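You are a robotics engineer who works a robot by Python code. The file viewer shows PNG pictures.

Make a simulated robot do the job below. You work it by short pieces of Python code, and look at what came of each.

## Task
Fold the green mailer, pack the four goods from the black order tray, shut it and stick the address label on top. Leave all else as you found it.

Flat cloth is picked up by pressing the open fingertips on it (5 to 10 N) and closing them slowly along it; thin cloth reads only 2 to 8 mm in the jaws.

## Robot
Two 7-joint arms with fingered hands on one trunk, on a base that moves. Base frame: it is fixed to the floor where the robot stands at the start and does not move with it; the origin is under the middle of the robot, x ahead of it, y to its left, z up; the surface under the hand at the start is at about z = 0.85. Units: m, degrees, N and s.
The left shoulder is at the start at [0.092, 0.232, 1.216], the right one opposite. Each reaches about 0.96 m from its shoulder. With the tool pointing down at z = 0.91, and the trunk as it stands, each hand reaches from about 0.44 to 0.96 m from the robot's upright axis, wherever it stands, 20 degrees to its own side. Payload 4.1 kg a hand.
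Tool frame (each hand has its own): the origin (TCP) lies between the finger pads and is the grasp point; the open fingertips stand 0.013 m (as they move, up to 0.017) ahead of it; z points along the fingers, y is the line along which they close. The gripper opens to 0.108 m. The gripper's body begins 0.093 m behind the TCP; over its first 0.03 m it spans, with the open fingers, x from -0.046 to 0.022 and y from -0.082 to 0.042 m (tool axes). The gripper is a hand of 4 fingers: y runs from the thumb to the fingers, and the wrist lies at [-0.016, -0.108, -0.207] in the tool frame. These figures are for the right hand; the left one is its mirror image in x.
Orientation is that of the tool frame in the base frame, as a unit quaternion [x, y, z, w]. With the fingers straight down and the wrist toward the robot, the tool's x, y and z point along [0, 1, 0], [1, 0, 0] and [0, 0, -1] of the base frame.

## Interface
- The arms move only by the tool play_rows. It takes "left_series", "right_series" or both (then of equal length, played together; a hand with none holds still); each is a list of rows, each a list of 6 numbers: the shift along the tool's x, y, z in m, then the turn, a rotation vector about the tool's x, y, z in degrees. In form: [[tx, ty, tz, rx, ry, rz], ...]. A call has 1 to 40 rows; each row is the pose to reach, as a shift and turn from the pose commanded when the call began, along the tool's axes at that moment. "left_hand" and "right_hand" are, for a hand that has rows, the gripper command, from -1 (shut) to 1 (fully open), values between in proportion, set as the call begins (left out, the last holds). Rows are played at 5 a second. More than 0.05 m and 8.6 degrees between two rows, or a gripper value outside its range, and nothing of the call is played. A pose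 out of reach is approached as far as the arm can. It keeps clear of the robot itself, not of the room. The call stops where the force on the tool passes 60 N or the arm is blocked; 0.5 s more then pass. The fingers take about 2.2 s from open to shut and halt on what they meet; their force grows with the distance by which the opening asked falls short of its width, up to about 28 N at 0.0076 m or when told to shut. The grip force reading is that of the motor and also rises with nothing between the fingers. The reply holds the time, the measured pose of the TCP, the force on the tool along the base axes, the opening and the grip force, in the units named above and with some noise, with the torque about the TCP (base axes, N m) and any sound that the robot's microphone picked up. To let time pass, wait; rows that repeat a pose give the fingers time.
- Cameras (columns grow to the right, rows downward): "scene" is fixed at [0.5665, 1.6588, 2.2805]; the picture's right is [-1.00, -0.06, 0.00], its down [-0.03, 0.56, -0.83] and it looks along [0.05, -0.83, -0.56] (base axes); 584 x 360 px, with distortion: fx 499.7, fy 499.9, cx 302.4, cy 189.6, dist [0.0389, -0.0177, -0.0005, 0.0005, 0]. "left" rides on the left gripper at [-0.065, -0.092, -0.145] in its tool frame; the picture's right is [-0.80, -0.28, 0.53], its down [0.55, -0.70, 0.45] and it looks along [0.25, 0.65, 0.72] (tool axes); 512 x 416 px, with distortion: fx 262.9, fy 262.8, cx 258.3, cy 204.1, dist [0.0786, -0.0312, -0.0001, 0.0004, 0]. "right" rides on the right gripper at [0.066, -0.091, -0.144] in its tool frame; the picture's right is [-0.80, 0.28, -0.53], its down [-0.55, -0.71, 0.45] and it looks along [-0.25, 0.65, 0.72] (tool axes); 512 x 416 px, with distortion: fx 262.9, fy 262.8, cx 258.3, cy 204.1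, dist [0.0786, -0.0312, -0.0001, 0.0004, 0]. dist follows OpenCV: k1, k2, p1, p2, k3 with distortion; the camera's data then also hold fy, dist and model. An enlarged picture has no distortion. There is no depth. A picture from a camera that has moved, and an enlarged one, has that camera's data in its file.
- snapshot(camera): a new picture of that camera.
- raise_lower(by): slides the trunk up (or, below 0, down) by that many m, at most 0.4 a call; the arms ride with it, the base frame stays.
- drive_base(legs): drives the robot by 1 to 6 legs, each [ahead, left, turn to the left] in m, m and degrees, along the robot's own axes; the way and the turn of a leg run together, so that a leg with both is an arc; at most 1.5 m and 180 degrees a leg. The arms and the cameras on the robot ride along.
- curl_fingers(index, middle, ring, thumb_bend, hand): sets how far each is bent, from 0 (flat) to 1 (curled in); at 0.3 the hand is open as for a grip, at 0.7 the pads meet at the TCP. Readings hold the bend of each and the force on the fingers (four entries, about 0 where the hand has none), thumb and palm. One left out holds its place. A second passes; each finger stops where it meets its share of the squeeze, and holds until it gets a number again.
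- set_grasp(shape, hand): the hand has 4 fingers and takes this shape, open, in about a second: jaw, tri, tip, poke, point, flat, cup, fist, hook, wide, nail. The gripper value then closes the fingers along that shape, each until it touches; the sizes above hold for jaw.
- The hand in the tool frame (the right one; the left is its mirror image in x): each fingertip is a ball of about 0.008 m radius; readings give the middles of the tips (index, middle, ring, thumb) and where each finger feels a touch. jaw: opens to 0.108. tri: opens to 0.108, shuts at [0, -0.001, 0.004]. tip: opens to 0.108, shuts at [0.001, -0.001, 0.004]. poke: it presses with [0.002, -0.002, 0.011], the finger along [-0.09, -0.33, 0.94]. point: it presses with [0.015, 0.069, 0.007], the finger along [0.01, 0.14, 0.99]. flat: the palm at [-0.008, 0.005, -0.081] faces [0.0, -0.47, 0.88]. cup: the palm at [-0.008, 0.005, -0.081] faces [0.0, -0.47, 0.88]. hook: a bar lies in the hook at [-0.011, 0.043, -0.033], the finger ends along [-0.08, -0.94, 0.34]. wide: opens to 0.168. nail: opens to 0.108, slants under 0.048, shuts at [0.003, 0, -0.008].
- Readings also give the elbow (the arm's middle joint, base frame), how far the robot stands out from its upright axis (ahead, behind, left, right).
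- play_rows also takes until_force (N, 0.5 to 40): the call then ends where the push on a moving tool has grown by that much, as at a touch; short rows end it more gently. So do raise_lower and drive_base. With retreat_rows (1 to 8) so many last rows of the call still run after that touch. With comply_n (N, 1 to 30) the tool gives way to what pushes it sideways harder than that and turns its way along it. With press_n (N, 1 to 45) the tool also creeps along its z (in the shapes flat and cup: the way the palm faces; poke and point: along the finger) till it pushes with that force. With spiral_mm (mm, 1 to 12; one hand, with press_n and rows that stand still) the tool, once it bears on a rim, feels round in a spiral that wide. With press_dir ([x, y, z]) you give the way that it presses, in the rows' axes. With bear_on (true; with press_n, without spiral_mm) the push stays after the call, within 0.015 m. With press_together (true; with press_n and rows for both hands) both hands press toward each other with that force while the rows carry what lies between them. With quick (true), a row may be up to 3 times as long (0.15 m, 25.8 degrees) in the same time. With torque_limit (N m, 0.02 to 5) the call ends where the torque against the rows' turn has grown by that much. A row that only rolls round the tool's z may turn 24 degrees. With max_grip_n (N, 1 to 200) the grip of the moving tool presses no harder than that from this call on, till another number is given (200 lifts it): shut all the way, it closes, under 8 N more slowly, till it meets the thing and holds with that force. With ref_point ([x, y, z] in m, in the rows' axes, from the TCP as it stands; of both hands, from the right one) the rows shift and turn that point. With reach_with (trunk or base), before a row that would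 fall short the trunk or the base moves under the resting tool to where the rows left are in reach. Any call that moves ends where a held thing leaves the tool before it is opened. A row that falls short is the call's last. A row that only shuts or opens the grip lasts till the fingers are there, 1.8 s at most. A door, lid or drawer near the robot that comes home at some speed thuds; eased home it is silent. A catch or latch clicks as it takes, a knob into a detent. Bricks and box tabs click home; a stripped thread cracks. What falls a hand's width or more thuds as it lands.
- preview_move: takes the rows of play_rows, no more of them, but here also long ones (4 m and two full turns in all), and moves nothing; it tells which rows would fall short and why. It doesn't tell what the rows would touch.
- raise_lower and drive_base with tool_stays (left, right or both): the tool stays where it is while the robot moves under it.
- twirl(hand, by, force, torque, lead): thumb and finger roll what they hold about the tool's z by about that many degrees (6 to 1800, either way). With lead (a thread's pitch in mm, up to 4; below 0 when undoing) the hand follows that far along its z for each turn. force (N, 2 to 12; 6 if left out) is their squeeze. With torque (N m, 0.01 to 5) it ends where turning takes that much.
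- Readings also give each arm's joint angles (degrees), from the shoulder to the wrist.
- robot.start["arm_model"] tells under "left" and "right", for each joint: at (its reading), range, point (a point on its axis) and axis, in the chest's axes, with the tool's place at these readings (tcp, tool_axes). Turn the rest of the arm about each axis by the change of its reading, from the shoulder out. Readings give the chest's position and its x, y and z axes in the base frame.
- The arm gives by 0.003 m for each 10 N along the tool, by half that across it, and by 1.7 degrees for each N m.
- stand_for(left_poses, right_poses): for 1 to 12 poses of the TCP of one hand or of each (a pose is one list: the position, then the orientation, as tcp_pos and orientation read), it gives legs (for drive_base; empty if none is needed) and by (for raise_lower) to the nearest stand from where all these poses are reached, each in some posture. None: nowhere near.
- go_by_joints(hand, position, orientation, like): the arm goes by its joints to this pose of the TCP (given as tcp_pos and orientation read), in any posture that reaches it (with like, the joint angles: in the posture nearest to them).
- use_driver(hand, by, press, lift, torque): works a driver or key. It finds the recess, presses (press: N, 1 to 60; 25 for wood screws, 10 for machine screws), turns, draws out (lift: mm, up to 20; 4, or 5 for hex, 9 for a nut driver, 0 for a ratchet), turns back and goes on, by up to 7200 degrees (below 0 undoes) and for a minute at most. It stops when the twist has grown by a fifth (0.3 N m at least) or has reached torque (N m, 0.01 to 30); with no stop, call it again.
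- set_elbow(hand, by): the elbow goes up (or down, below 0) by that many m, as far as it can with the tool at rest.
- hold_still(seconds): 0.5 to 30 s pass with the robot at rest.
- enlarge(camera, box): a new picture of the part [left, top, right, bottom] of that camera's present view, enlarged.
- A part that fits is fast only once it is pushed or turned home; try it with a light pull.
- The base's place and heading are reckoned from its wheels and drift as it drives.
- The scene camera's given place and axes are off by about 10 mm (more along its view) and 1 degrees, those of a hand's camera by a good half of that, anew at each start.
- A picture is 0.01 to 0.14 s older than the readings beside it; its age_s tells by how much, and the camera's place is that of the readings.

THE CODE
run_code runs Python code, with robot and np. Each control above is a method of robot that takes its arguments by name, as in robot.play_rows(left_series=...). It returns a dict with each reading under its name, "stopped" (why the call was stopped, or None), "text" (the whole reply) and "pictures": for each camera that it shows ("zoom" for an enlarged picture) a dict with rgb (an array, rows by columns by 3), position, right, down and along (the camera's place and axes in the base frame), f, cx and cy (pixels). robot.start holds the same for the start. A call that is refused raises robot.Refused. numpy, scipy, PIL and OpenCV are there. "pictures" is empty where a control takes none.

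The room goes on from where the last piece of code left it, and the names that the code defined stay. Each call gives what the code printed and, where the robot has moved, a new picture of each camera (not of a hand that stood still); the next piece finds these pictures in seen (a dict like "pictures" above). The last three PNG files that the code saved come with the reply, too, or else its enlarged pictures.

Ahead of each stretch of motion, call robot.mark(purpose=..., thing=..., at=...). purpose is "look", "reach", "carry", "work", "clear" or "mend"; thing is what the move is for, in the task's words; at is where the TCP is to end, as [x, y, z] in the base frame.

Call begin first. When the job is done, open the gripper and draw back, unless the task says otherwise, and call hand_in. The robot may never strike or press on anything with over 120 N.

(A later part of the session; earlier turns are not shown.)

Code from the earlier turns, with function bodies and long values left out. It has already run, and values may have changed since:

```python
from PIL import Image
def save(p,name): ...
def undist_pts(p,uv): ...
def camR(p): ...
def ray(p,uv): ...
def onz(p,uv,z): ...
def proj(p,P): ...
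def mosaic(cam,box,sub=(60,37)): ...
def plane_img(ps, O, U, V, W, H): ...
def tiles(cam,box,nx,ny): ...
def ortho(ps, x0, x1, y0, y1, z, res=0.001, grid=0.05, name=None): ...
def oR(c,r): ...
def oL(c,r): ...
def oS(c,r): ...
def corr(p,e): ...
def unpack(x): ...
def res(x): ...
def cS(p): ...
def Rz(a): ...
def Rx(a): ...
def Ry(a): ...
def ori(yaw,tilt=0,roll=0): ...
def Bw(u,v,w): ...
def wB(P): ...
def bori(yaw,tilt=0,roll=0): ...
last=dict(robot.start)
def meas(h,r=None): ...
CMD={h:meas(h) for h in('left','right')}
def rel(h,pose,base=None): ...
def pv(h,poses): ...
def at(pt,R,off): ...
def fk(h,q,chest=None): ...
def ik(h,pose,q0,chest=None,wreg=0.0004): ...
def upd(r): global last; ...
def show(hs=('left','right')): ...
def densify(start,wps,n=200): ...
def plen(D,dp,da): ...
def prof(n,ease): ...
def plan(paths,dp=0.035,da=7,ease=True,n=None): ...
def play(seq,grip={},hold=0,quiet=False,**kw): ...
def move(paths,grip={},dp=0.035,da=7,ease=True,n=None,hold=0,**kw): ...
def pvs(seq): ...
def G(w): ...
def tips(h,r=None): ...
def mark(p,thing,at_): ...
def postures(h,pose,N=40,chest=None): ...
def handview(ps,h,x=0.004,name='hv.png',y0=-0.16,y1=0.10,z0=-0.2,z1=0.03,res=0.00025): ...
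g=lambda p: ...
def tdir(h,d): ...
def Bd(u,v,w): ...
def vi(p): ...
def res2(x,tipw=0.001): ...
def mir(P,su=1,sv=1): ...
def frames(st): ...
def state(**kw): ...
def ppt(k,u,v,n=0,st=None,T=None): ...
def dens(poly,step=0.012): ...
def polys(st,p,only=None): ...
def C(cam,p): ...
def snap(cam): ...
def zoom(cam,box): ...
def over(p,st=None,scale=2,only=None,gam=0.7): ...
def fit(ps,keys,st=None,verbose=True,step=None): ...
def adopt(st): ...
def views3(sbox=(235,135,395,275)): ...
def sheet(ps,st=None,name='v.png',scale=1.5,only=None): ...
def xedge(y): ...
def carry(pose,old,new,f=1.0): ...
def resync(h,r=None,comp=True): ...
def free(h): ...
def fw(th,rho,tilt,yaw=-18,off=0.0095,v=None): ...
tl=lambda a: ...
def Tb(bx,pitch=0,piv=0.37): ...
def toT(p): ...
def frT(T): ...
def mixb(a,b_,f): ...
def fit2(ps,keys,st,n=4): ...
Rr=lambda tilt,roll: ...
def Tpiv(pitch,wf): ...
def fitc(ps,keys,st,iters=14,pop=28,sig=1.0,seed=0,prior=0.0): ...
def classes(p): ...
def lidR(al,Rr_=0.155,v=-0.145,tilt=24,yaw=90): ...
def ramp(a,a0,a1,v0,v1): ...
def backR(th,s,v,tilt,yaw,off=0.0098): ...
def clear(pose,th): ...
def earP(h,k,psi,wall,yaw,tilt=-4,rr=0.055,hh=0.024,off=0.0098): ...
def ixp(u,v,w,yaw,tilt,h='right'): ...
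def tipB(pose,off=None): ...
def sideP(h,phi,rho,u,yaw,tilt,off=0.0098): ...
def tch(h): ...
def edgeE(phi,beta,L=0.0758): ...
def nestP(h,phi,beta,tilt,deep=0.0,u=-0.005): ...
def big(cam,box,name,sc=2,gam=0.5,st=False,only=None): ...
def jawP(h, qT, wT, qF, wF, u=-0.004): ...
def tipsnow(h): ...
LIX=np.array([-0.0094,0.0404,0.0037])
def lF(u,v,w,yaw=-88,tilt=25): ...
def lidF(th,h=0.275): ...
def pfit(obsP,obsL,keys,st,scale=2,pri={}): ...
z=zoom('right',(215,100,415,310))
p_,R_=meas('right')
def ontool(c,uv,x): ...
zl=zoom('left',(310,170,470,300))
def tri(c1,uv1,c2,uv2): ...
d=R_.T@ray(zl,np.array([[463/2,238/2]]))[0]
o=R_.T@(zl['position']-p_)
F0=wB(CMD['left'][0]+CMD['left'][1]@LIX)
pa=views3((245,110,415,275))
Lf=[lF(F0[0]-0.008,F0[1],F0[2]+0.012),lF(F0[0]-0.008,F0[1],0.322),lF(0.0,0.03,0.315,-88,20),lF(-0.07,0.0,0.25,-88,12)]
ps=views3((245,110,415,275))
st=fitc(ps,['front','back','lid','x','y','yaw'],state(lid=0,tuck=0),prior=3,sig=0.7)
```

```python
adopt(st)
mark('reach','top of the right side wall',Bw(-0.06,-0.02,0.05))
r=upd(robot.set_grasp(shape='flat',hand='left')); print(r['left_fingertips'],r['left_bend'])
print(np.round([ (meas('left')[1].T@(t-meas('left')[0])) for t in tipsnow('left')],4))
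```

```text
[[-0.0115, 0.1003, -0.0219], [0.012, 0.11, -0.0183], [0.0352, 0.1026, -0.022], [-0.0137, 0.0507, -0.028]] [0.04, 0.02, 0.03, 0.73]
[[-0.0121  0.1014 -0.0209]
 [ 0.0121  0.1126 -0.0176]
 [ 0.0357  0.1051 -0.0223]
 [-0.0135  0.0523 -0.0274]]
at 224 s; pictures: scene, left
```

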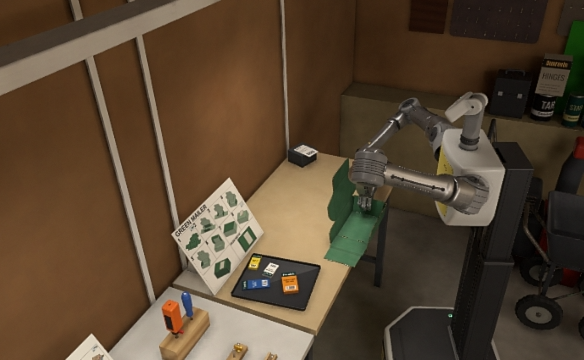

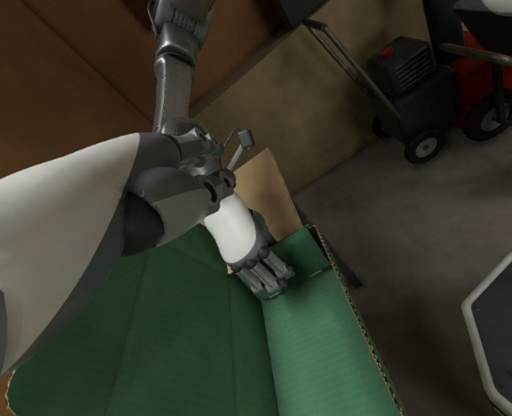

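```python
r=upd(robot.curl_fingers(hand='left',middle=0.93,ring=0.93)); print(r['left_fingertips'],r['left_bend'])
free('left')
Lh=[ixp(-0.062,-0.085,0.19,-78,12,'left'),ixp(-0.052,-0.104,0.135,-72,12,'left'),ixp(-0.050,-0.109,0.110,-70,12,'left')]
print(wB(tips('left')[0]),pvs(plan({'left':Lh})))
mark('reach','top of the right side wall',Lh[-1][0])
r=move({'left':Lh},dp=0.025); free('left'); show(); print([np.round(wB(t),4) for t in tips('left')],tch('left'))
ps=views3((245,110,415,275)); sheet(ps,False,'v.png')
zb=big('right',(130,80,270,220),'b.png',gam=0.45)
```

```text
[[-0.0135, 0.1038, -0.0261], [0.0119, 0.0538, 0.0098], [0.034, 0.0479, 0.0046], [-0.0143, 0.0537, -0.03]] [0.0, 0.34, 0.39, 0.31]
[-0.0744 -0.0575  0.2938] ['every row is in reach']
t 227.2 stopped: None
left B [-0.0718 -0.0201  0.0699] err [-2.5362 -2.9168  1.6505] F [-0.3, -0.5, -0.3] M [0.0, -0.02, 0.0] w 0.0357 ff [0.0, 0.1, 0.0, 0.0, 0.0, 0.1]
["left joints allow a turn about the tool's z of: [140.0, -120.0]"]
left book reset
left B [-0.0718 -0.0201  0.0699] err [0. 0. 0.] F [-0.3, -0.5, -0.3] M [0.0, -0.02, 0.0] w 0.0357 ff [0.0, 0.1, 0.0, 0.0, 0.0, 0.1]
right B [-0.0045 -0.1077  0.0459] err [-0.175 -1.175  7.05 ] F [-1.8, -2.0, 15.0] M [0.31, -0.1, 0.01] w 0.0233 ff [14.6, 8.5, 3.5, 0.0, 26.7, 0.1]
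[array([-0.0514, -0.1154,  0.1162]), array([-0.0697,  0.0069,  0.1027]), array([-0.0575,  0.0159,  0.1027]), array([-0.0692, -0.0688,  0.11  ])] None
at 227 s; pictures: scene, left, v.png, b.png
```

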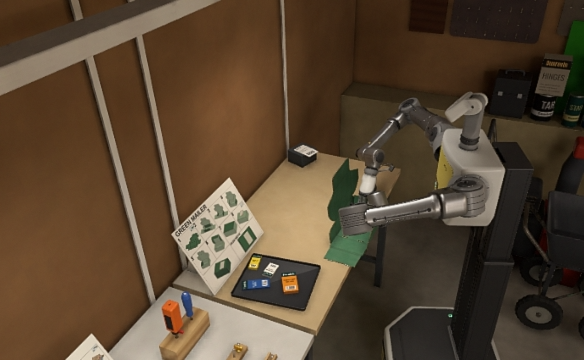

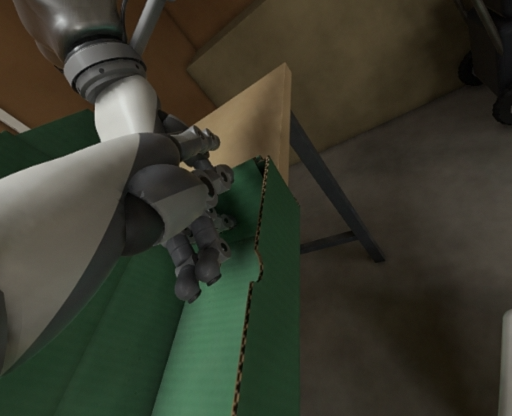

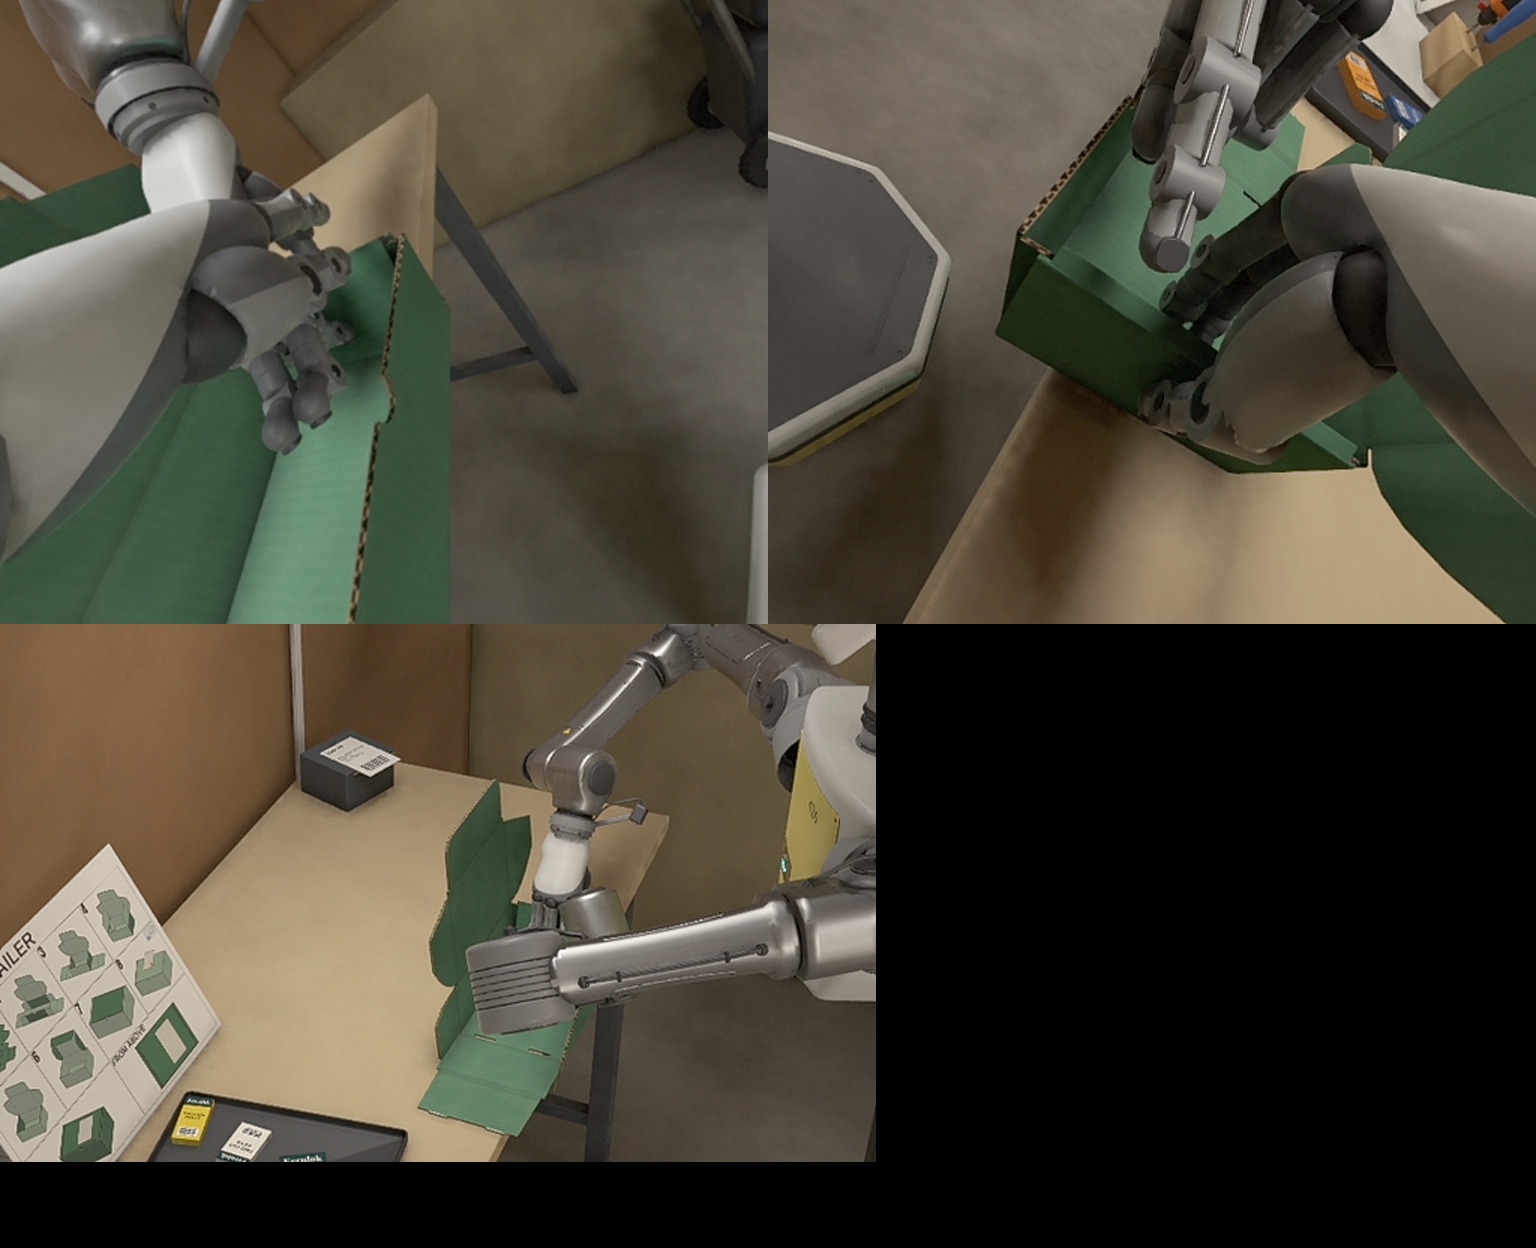

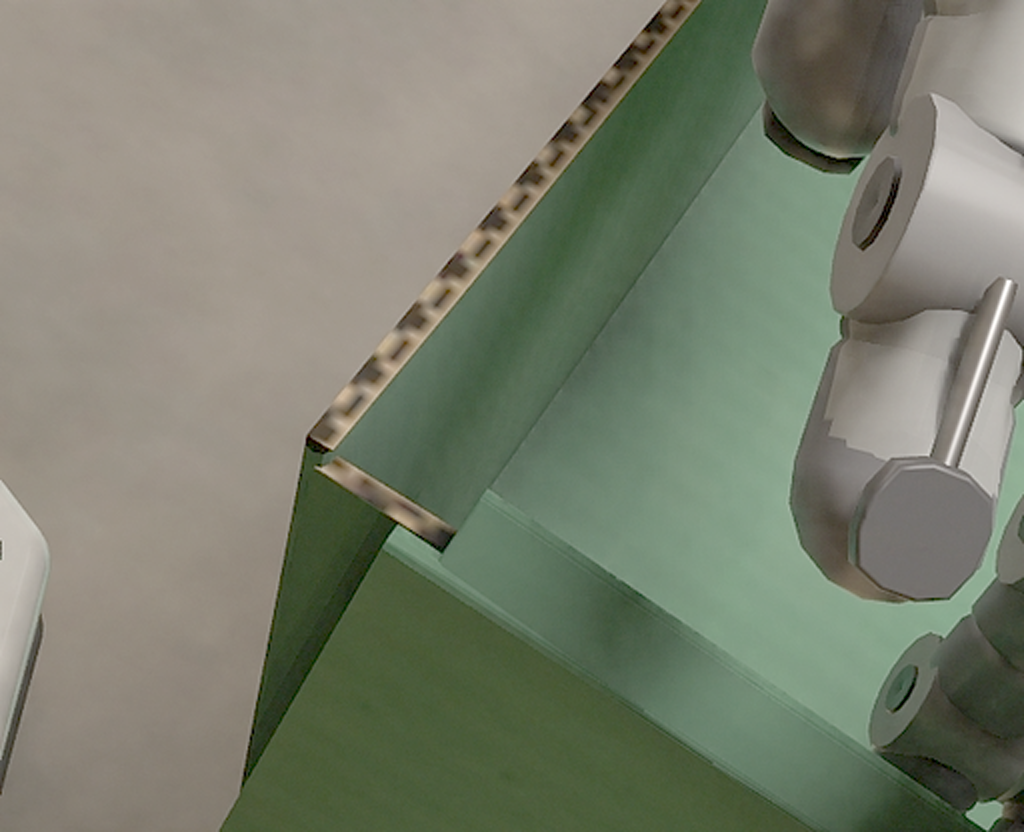

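```python
zl=big('left',(180,110,300,210),'a.png',gam=0.45)
print(wB(tipsnow('left')[0]))
t0_=tipsnow('left')[0]; print(proj(zb,t0_)*2,proj(zl,t0_)*2)
for k,P in [('inR',(-0.0715,-0.1995,0)),('outR',(-0.0755,-0.1928,0))]:
    X=ppt(k,*P); print(k,wB(X),proj(zb,X)*2,proj(zl,X)*2)
```

```text
[-0.0509 -0.1129  0.1165]
[[870.7665 472.7411]] [[274.0251 286.1616]]
inR [-0.0715 -0.1082  0.085 ] [[496.6255 480.7254]] [[593.6873 436.4992]]
outR [-0.0755 -0.1137  0.0811] [[408.455  519.2466]] [[649.1784 414.1336]]
at 227 s; pictures: scene, a.png
```

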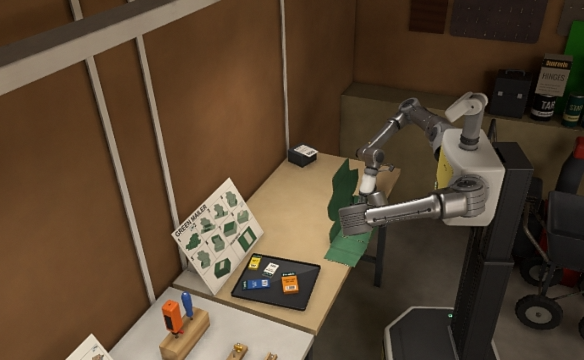

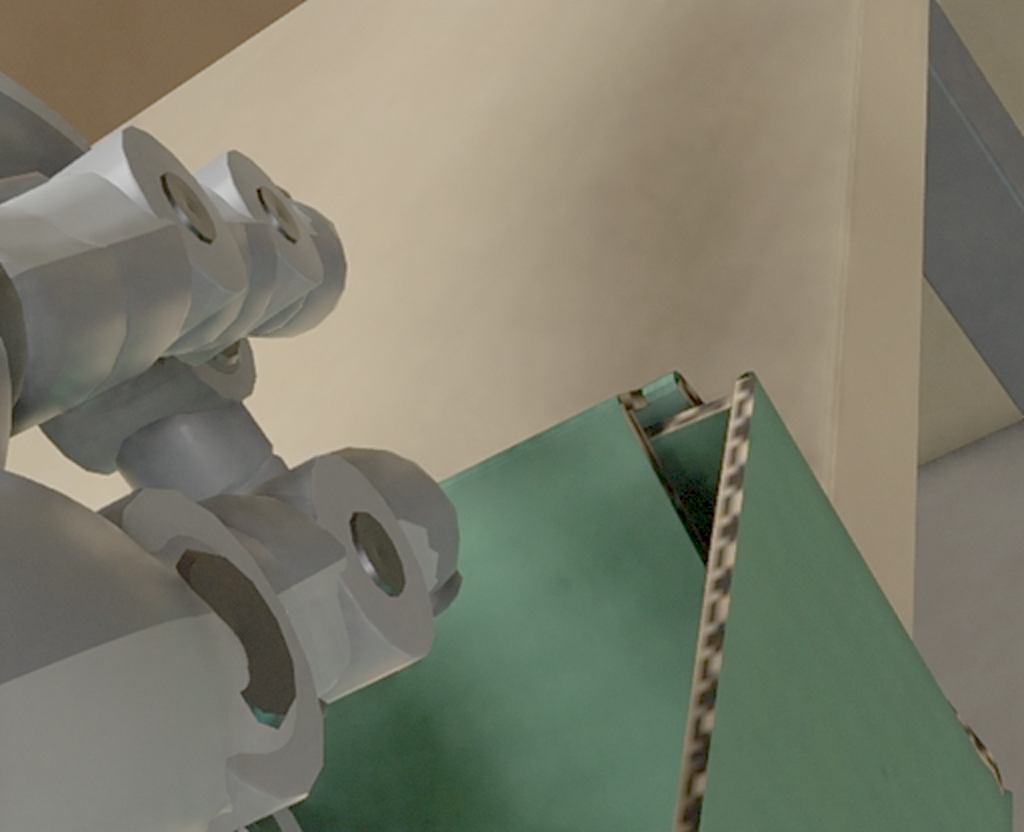

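```python
for nm,a,b in [('outer',(392,538),(678,381)),('inner',(480,508),(626,403)),('ball',(885,495),(278,270))]:
    P,e=tri(zb,np.array(a)/2,zl,np.array(b)/2); print(nm,wB(P),round(e,4))
```

```text
outer [-0.0772 -0.117   0.0812] 0.0035
inner [-0.073  -0.1122  0.0847] 0.0037
ball [-0.0503 -0.1152  0.1172] 0.0017
at 227 s; pictures: none, as the robot has not moved
```

```python
p0,R0_=CMD['left']
mark('work','top of the right side wall',p0+Bd(0,0.004,-0.03))
seq={'left':[(p0+Bd(0,v,w),R0_) for v,w in [(0.002,-0.006),(0.004,-0.014),(0.004,-0.020),(0.004,-0.023)]]}
r=play(seq); print(tch('left'),wB(tips('left')[0]))
r=play({'left':[CMD['left']]*5},press_n=12,press_dir=tdir('left',[0,0,-1]),bear_on=True); show(['right'])
print(tch('left'),wB(tips('left')[0]),last['left_fingertips'][0])
zb=big('right',(130,110,270,250),'b.png',gam=0.45)
```

```text
t 228.5 stopped: None
left B [-0.0727 -0.0141  0.0464] err [ 0.0033  2.1906 -0.5   ] F [1.1, 0.4, 0.2] M [0.0, 0.0, 0.0] w 0.0357 ff [0.1, 0.1, 0.0, 0.0, 0.1, 0.0]
["left joints allow a turn about the tool's z of: [140.0, -100.0]"]
None [-0.0523 -0.1093  0.0929]
t 230.0 stopped: None
left B [-0.073  -0.0139  0.0364] err [-0.025  0.85   2.8  ] F [-0.1, 3.4, 5.6] M [-0.67, 0.12, 0.0] w 0.0393 ff [6.2, 0.0, 0.0, 0.0, 0.0, 0.0]
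["left joints allow a turn about the tool's z of: [140.0, -100.0]"]
right B [-0.0045 -0.1076  0.0458] err [-0.175 -1.075  6.95 ] F [-2.1, -1.8, 14.9] M [0.25, -0.13, 0.01] w 0.0229 ff [14.0, 9.2, 3.4, 0.0, 27.2, 0.1]
[[-0.0136, 0.1082, -0.0262], None, None, None] [-0.0527 -0.1094  0.0915] [-0.0136, 0.1067, -0.0317]
at 230 s; pictures: scene, left, b.png
```

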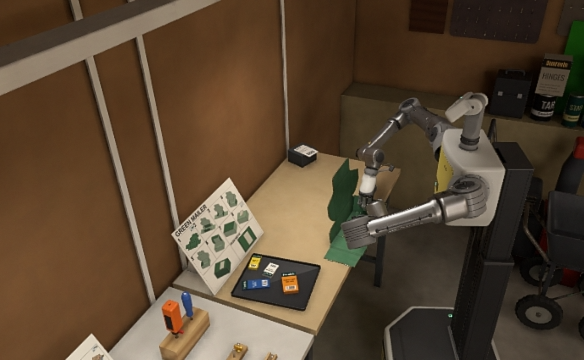

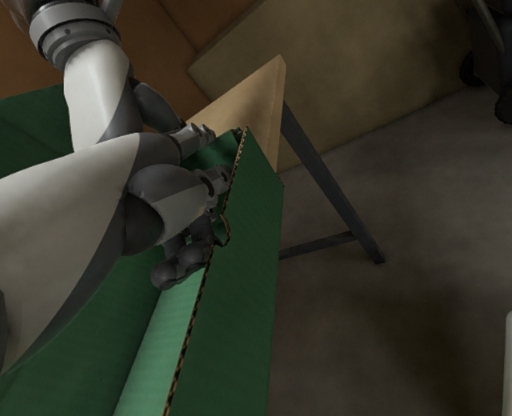

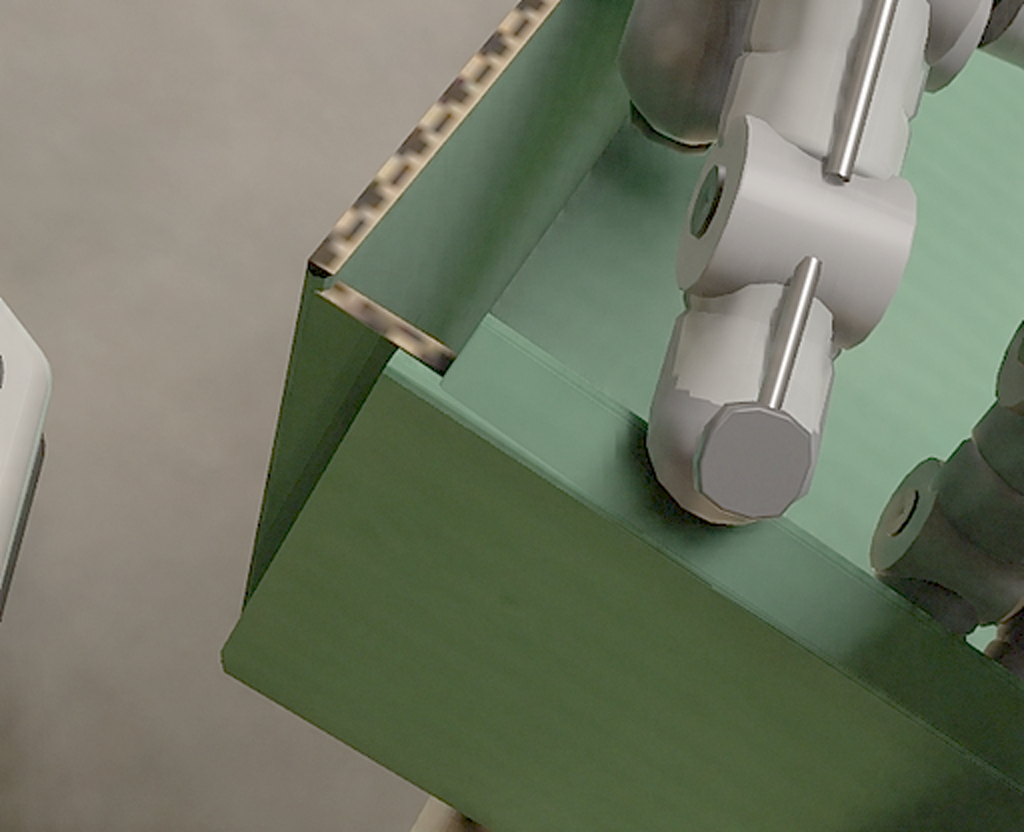

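```python
IX0=np.array([-0.0136,0.1060,-0.0305])
def l0(u,v,w,yaw=-74,tilt=0): return at(Bw(u,v,w),bori(yaw,tilt),IX0)
r=upd(robot.hold_still(seconds=0.5)) if False else last
resync('left')
path=[l0(-0.0525,-0.111,0.0965,-71,8),l0(-0.052,-0.1140,0.0965,-74,1),l0(-0.052,-0.1140,0.0925,-74,0)]
r=move({'left':path},dp=0.01,da=4); print(tch('left'),wB(tips('left')[0]),last['left_fingertips'][0])
r=play({'left':[CMD['left']]*8},press_n=13,press_dir=tdir('left',[0,0,-1]),bear_on=True); show(['right'])
print(tch('left'),wB(tips('left')[0]),last['left_fingertips'][0])
zb=big('right',(130,110,270,250),'b.png',gam=0.45)
```

```text
t 231.7 stopped: None
left B [-0.0679 -0.008   0.0639] err [0.361  0.2562 1.9   ] F [-1.0, 0.2, 2.8] M [-0.38, 0.06, -0.03] w 0.0379 ff [3.2, 0.0, 0.0, 0.0, 0.1, 0.0]
["left joints allow a turn about the tool's z of: [90.0, -130.0]"]
[[-0.0127, 0.104, -0.0228], None, None, None] [-0.0499 -0.1143  0.0912] [-0.0126, 0.1068, -0.0285]
t 233.8 stopped: None
left B [-0.0682 -0.0075  0.0526] err [-0.1   -0.375  4.05 ] F [-0.4, -1.5, 8.1] M [-0.72, 0.12, -0.03] w 0.0417 ff [6.7, 0.0, 0.0, 0.0, 0.0, 0.1]
["left joints allow a turn about the tool's z of: [90.0, -130.0]"]
right B [-0.0027 -0.1078  0.0455] err [ 1.425 -1.875  6.65 ] F [-0.9, -1.8, 13.5] M [0.33, -0.14, 0.02] w 0.0223 ff [14.3, 8.4, 3.5, 0.0, 25.9, 0.0]
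[[-0.013, 0.1063, -0.0312], None, None, None] [-0.0518 -0.1168  0.0868] [-0.015, 0.1095, -0.0343]
at 234 s; pictures: scene, left, b.png
```

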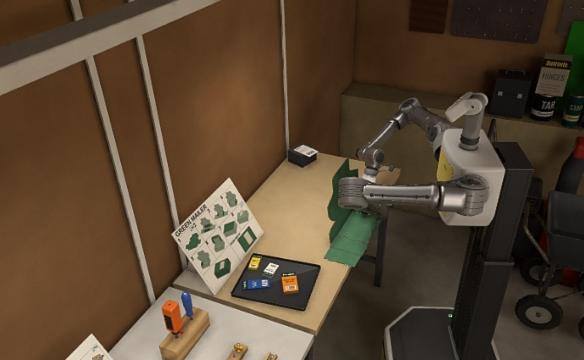

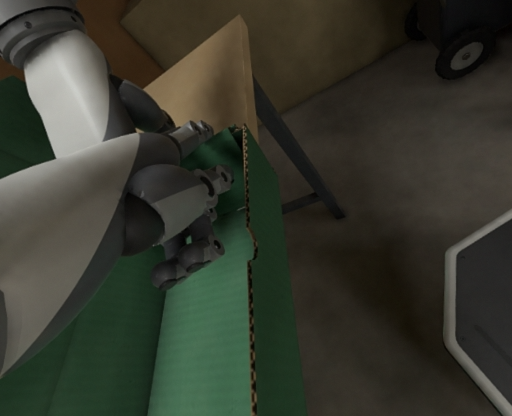

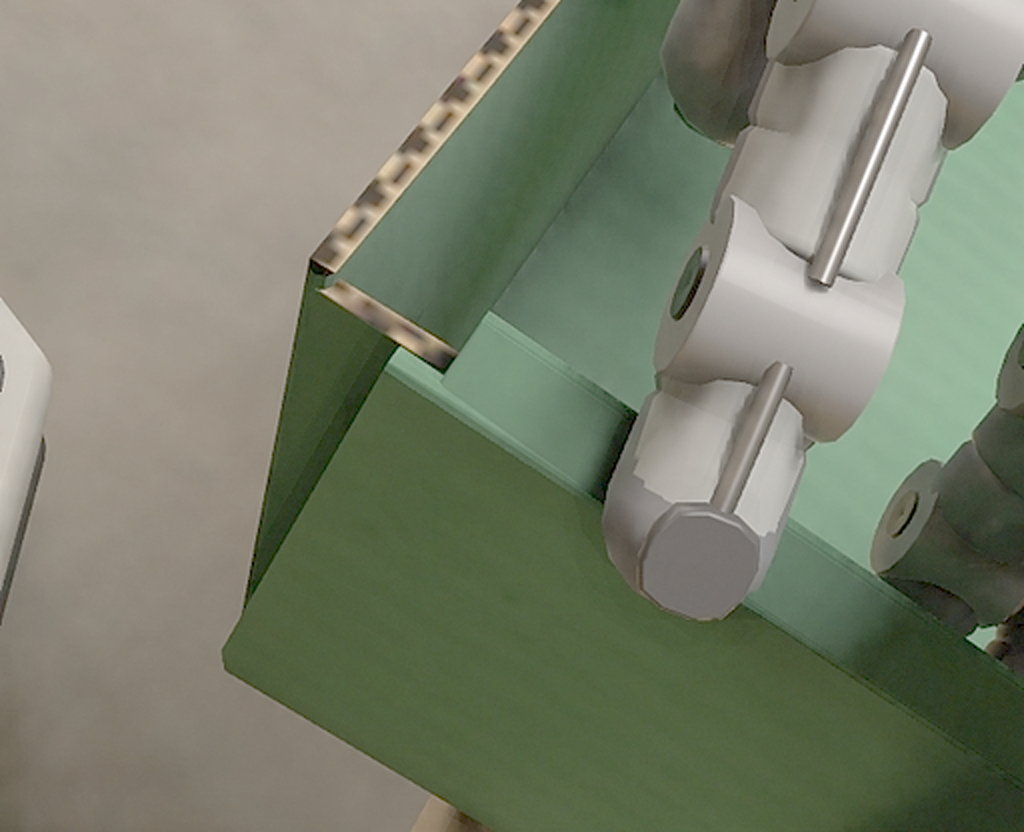

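```python
resync('left'); p0,R0_=CMD['left']; d=Bd(-0.2,0.98,0)
seq={'left':[(p0+d*x,R0_) for x in (0.002,0.004,0.006,0.008,0.0095,0.011,0.011,0.011)]}
r=play(seq,press_n=18,press_dir=tdir('left',[0,0,-1]),bear_on=True); show(['right'])
print(tch('left'),wB(tips('left')[0]),last['left_fingertips'][0])
zb=big('right',(130,110,270,250),'b.png',gam=0.45)
```

```text
t 235.9 stopped: None
left B [-0.0698 -0.0016  0.0425] err [-0.3 -1.8  6.4] F [-1.2, -7.2, 12.8] M [-1.07, 0.24, 0.01] w 0.0495 ff [14.2, 0.0, 0.0, 0.0, 0.1, 0.0]
["left joints allow a turn about the tool's z of: [90.0, -130.0]"]
right B [-0.003  -0.1076  0.0454] err [ 1.225 -1.675  6.55 ] F [-1.0, -0.2, 14.6] M [0.31, -0.1, 0.11] w 0.023 ff [15.2, 7.4, 3.9, 0.0, 25.3, 0.0]
[[-0.013, 0.1126, -0.0417], None, None, None] [-0.0505 -0.1168  0.0896] [-0.014, 0.1165, -0.0456]
at 236 s; pictures: scene, left, b.png
```

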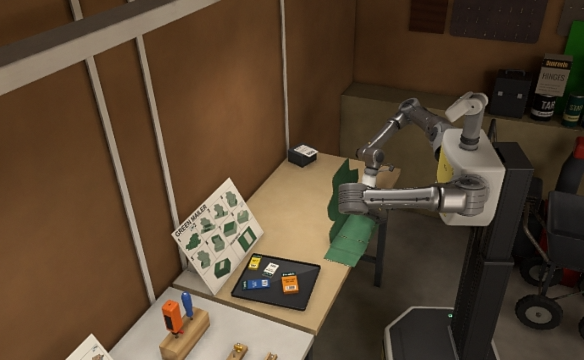

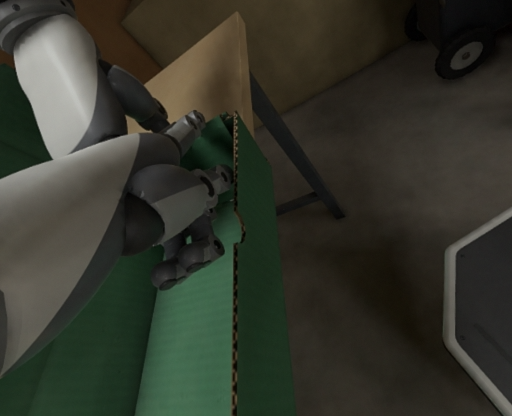

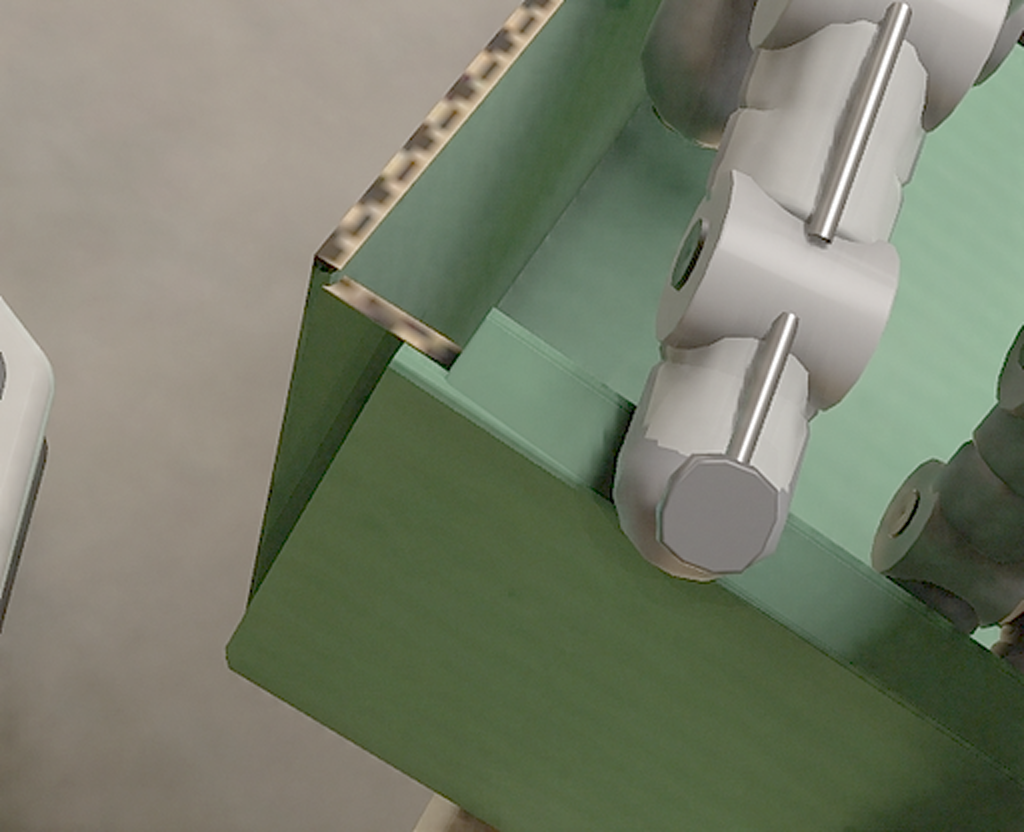

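```python
p0,R0_=CMD['right']
r=play({'right':[(p0+np.array([0,0,z]),R0_) for z in (0.002,0.004,0.005,0.005,0.005,0.005)]},grip={'right':-1},max_grip_n=5); show(['left'])
print(tch('left'),wB(tips('left')[0]),last['left_fingertips'][0],last['right_fingertips'],tch('right'))
zb=big('right',(130,110,270,250),'b.png',gam=0.45)
ps=views3((245,110,415,275))
st=fitc(ps,['front','back','x','y','yaw'],state(),prior=3,sig=0.5)
sheet(ps,st,'v.png')
```

```text
t 237.6 stopped: None
right B [-0.0043 -0.1073  0.048 ] err [ 0.125 -0.875  4.15 ] F [2.0, 2.7, 3.2] M [0.14, -0.12, 0.03] w 0.026 ff [3.8, 2.2, 2.3, 0.0, 3.4, 0.0]
["right joints allow a turn about the tool's z of: [10.0, -270.0]"]
left B [-0.0706 -0.      0.0385] err [-0.4  0.   2.4] F [-2.2, -5.4, 16.2] M [-1.42, 0.33, 0.0] w 0.0512 ff [16.8, 0.0, 0.1, 0.1, 0.1, 0.0]
[[-0.0135, 0.1132, -0.0451], None, None, None] [-0.0516 -0.1144  0.0885] [-0.0138, 0.1164, -0.047] [[0.0086, 0.0234, 0.004], [-0.0101, 0.0224, 0.0038], [-0.0281, 0.0202, 0.0003], [0.0003, -0.0157, 0.0016]] [[0.0091, 0.0178, 0.0072], [-0.0096, 0.0181, 0.0065], [-0.0277, 0.0151, 0.0029], [-0.0002, -0.0091, 0.0017]]
{'front': 82.5, 'back': 82.8, 'x': 0.4133, 'y': -0.1775, 'yaw': -21.9} -72673
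at 238 s; pictures: scene, right, left, b.png, v.png
```

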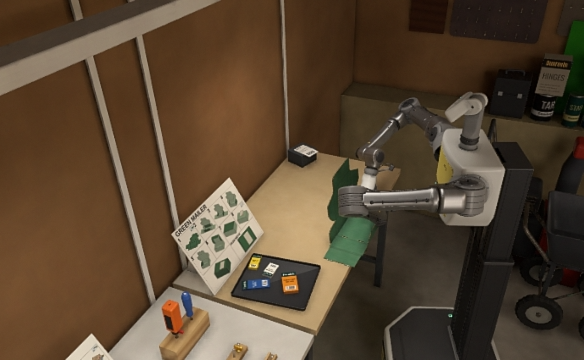

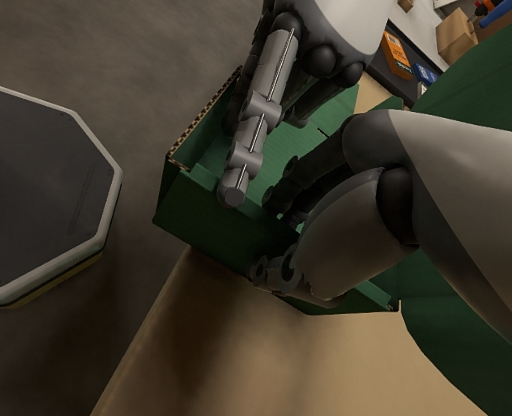

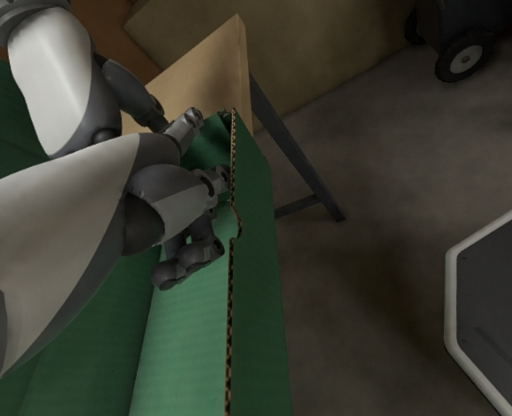

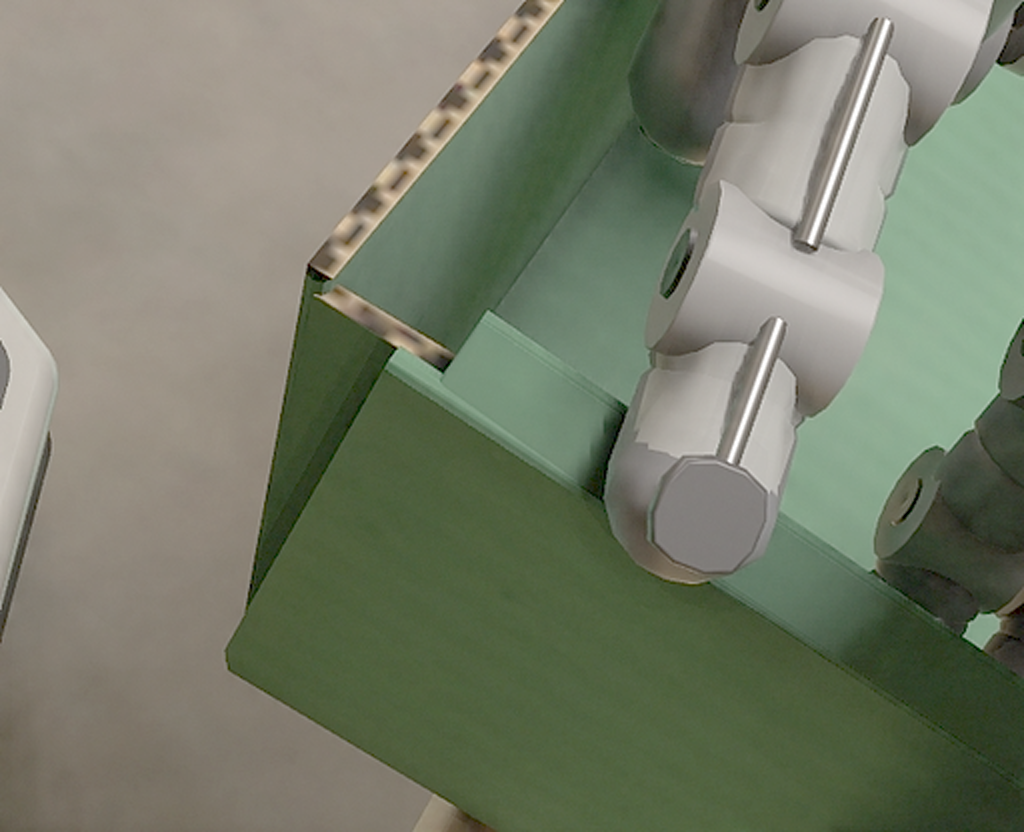

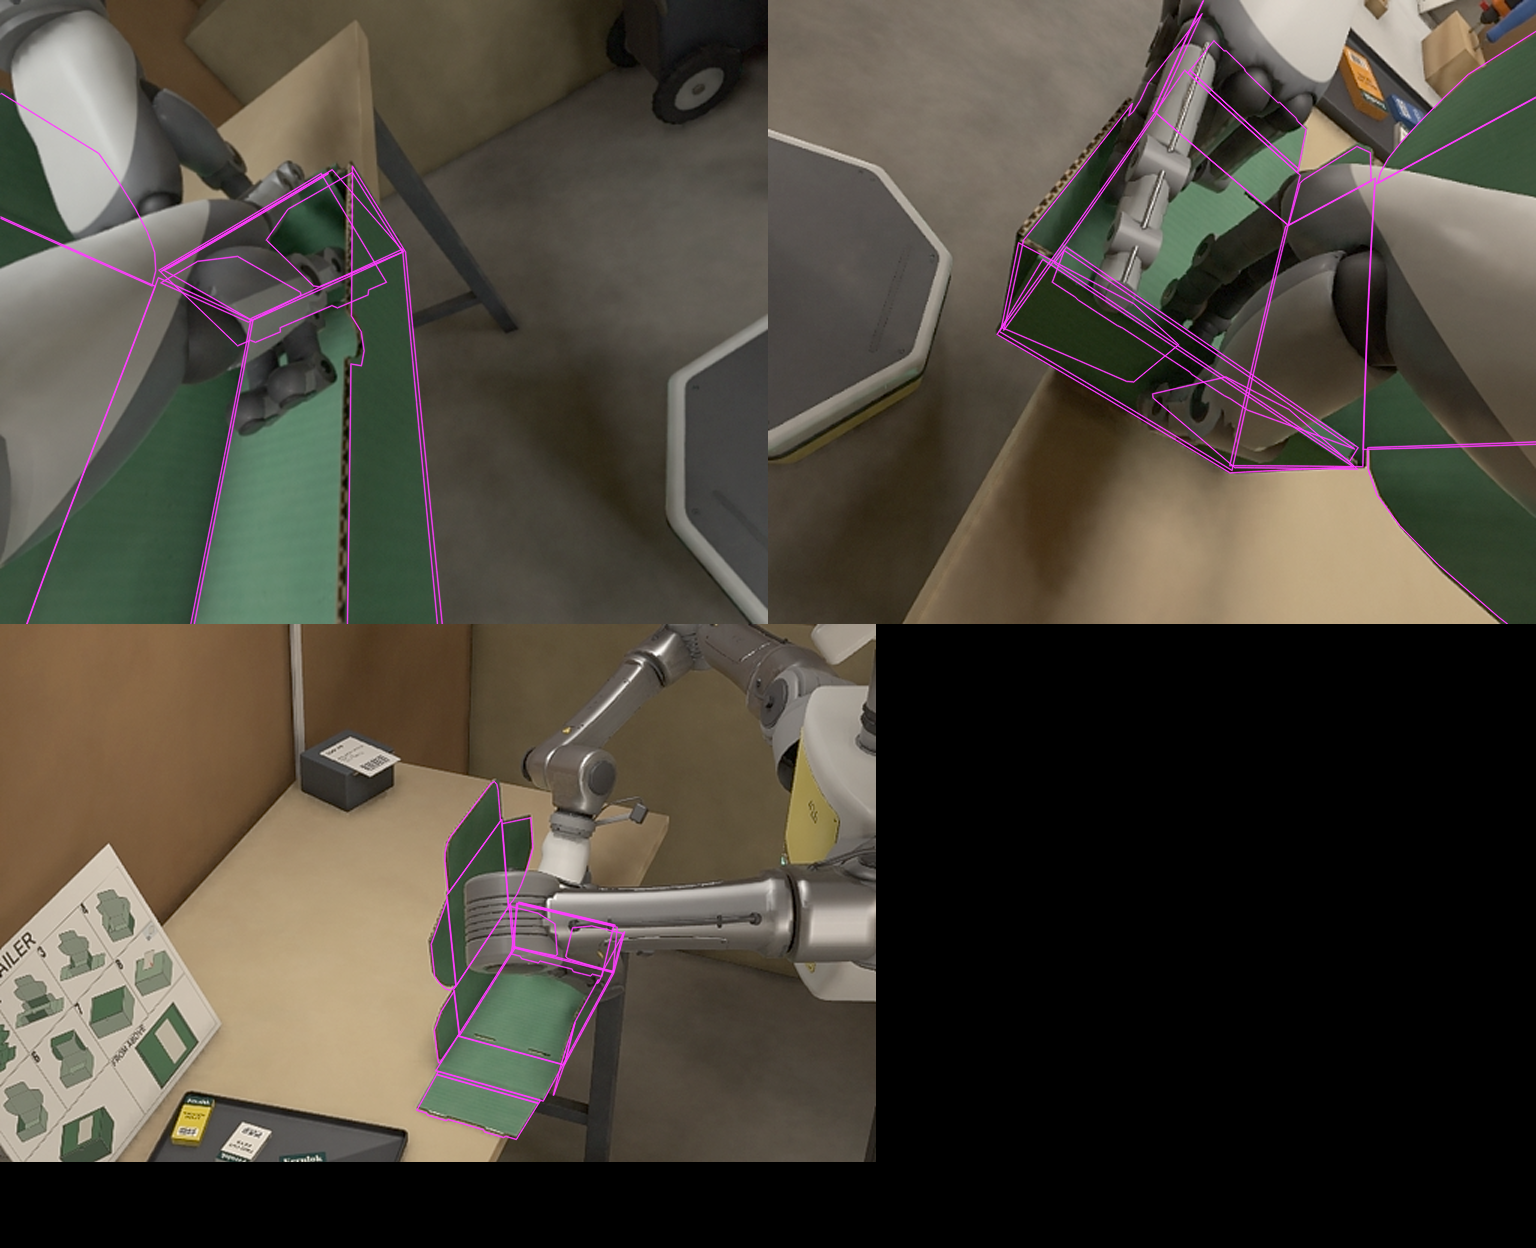

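```python
resync('right'); p0,R0_=CMD['right']; p1=meas('right')[0]+Bd(0,0.0065,0.001)
r=play(plan({'right':[(p1,bori(90,-2))]},n=3),grip={'right':G(0.038)},max_grip_n=12,hold=1); show(['left'])
print([np.round(wB(t),4) for t in tips('right')],tch('right'))
zb1=big('right',(130,110,270,250),'a.png',gam=0.45)
resync('left'); p0,R0_=CMD['left']
r=play({'left':[(p0,R0_)]*8},press_n=28,press_dir=tdir('left',[0,0,-1]),bear_on=True); show(['right'])
print(tch('left'),wB(tips('left')[0]),last['left_fingertips'][0],last['right_fingertips'],tch('right'))
zb=big('right',(130,110,270,250),'b.png',gam=0.45)
ps=views3((245,110,415,275))
st=fitc(ps,['front','back','x','y','yaw'],state(),prior=3,sig=0.5)
sheet(ps,False,'v.png')
```

```text
t 238.9 stopped: None
right B [-0.0051 -0.1005  0.0495] err [-0.6321  0.5722  0.5   ] F [-0.5, -0.6, -0.1] M [0.01, 0.02, 0.05] w 0.0394 ff [0.0, 0.4, 0.2, 0.1, 0.6, 0.0]
["right joints allow a turn about the tool's z of: [10.0, -260.0]"]
left B [-0.0694 -0.0001  0.0356] err [ 0.7 -0.5 -0.5] F [0.2, -0.9, 16.5] M [-1.85, 0.35, -0.12] w 0.0512 ff [16.5, 0.0, 0.0, 0.0, 0.0, 0.0]
[array([-0.0144, -0.0715,  0.0439]), array([ 0.0051, -0.0716,  0.0442]), array([ 0.023 , -0.0746,  0.0486]), array([-0.0039, -0.1241,  0.0485])] [None, [-0.0098, 0.0224, 0.0079], None, [-0.001, -0.0154, 0.0018]]
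t 240.9 stopped: None
left B [-0.0707  0.0005  0.0265] err [-0.425 -0.05  11.8  ] F [-1.7, -0.2, 23.6] M [-2.56, 0.51, -0.22] w 0.0549 ff [22.8, 0.0, 0.0, 0.0, 0.1, 0.0]
["left joints allow a turn about the tool's z of: [100.0, -130.0]"]
right B [-0.005  -0.1003  0.0499] err [-0.4321  0.6722  0.9   ] F [-1.8, -1.9, 0.9] M [0.0, 0.03, -0.02] w 0.036 ff [0.2, 0.7, 0.1, 0.0, 2.1, 0.0]
[[-0.0147, 0.1117, -0.0509], None, None, None] [-0.0548 -0.1148  0.0861] [-0.0161, 0.1185, -0.0528] [[0.0092, 0.026, 0.004], [-0.0102, 0.0258, 0.0041], [-0.028, 0.026, -0.0003], [-0.001, -0.0218, 0.0018]] [None, [-0.0105, 0.0199, 0.008], None, [-0.0007, -0.0149, 0.0023]]
{'front': 80.2, 'back': 85.1, 'x': 0.4143, 'y': -0.1764, 'yaw': -21.7} -63139
at 241 s; pictures: scene, right, left, a.png, b.png, v.png
```

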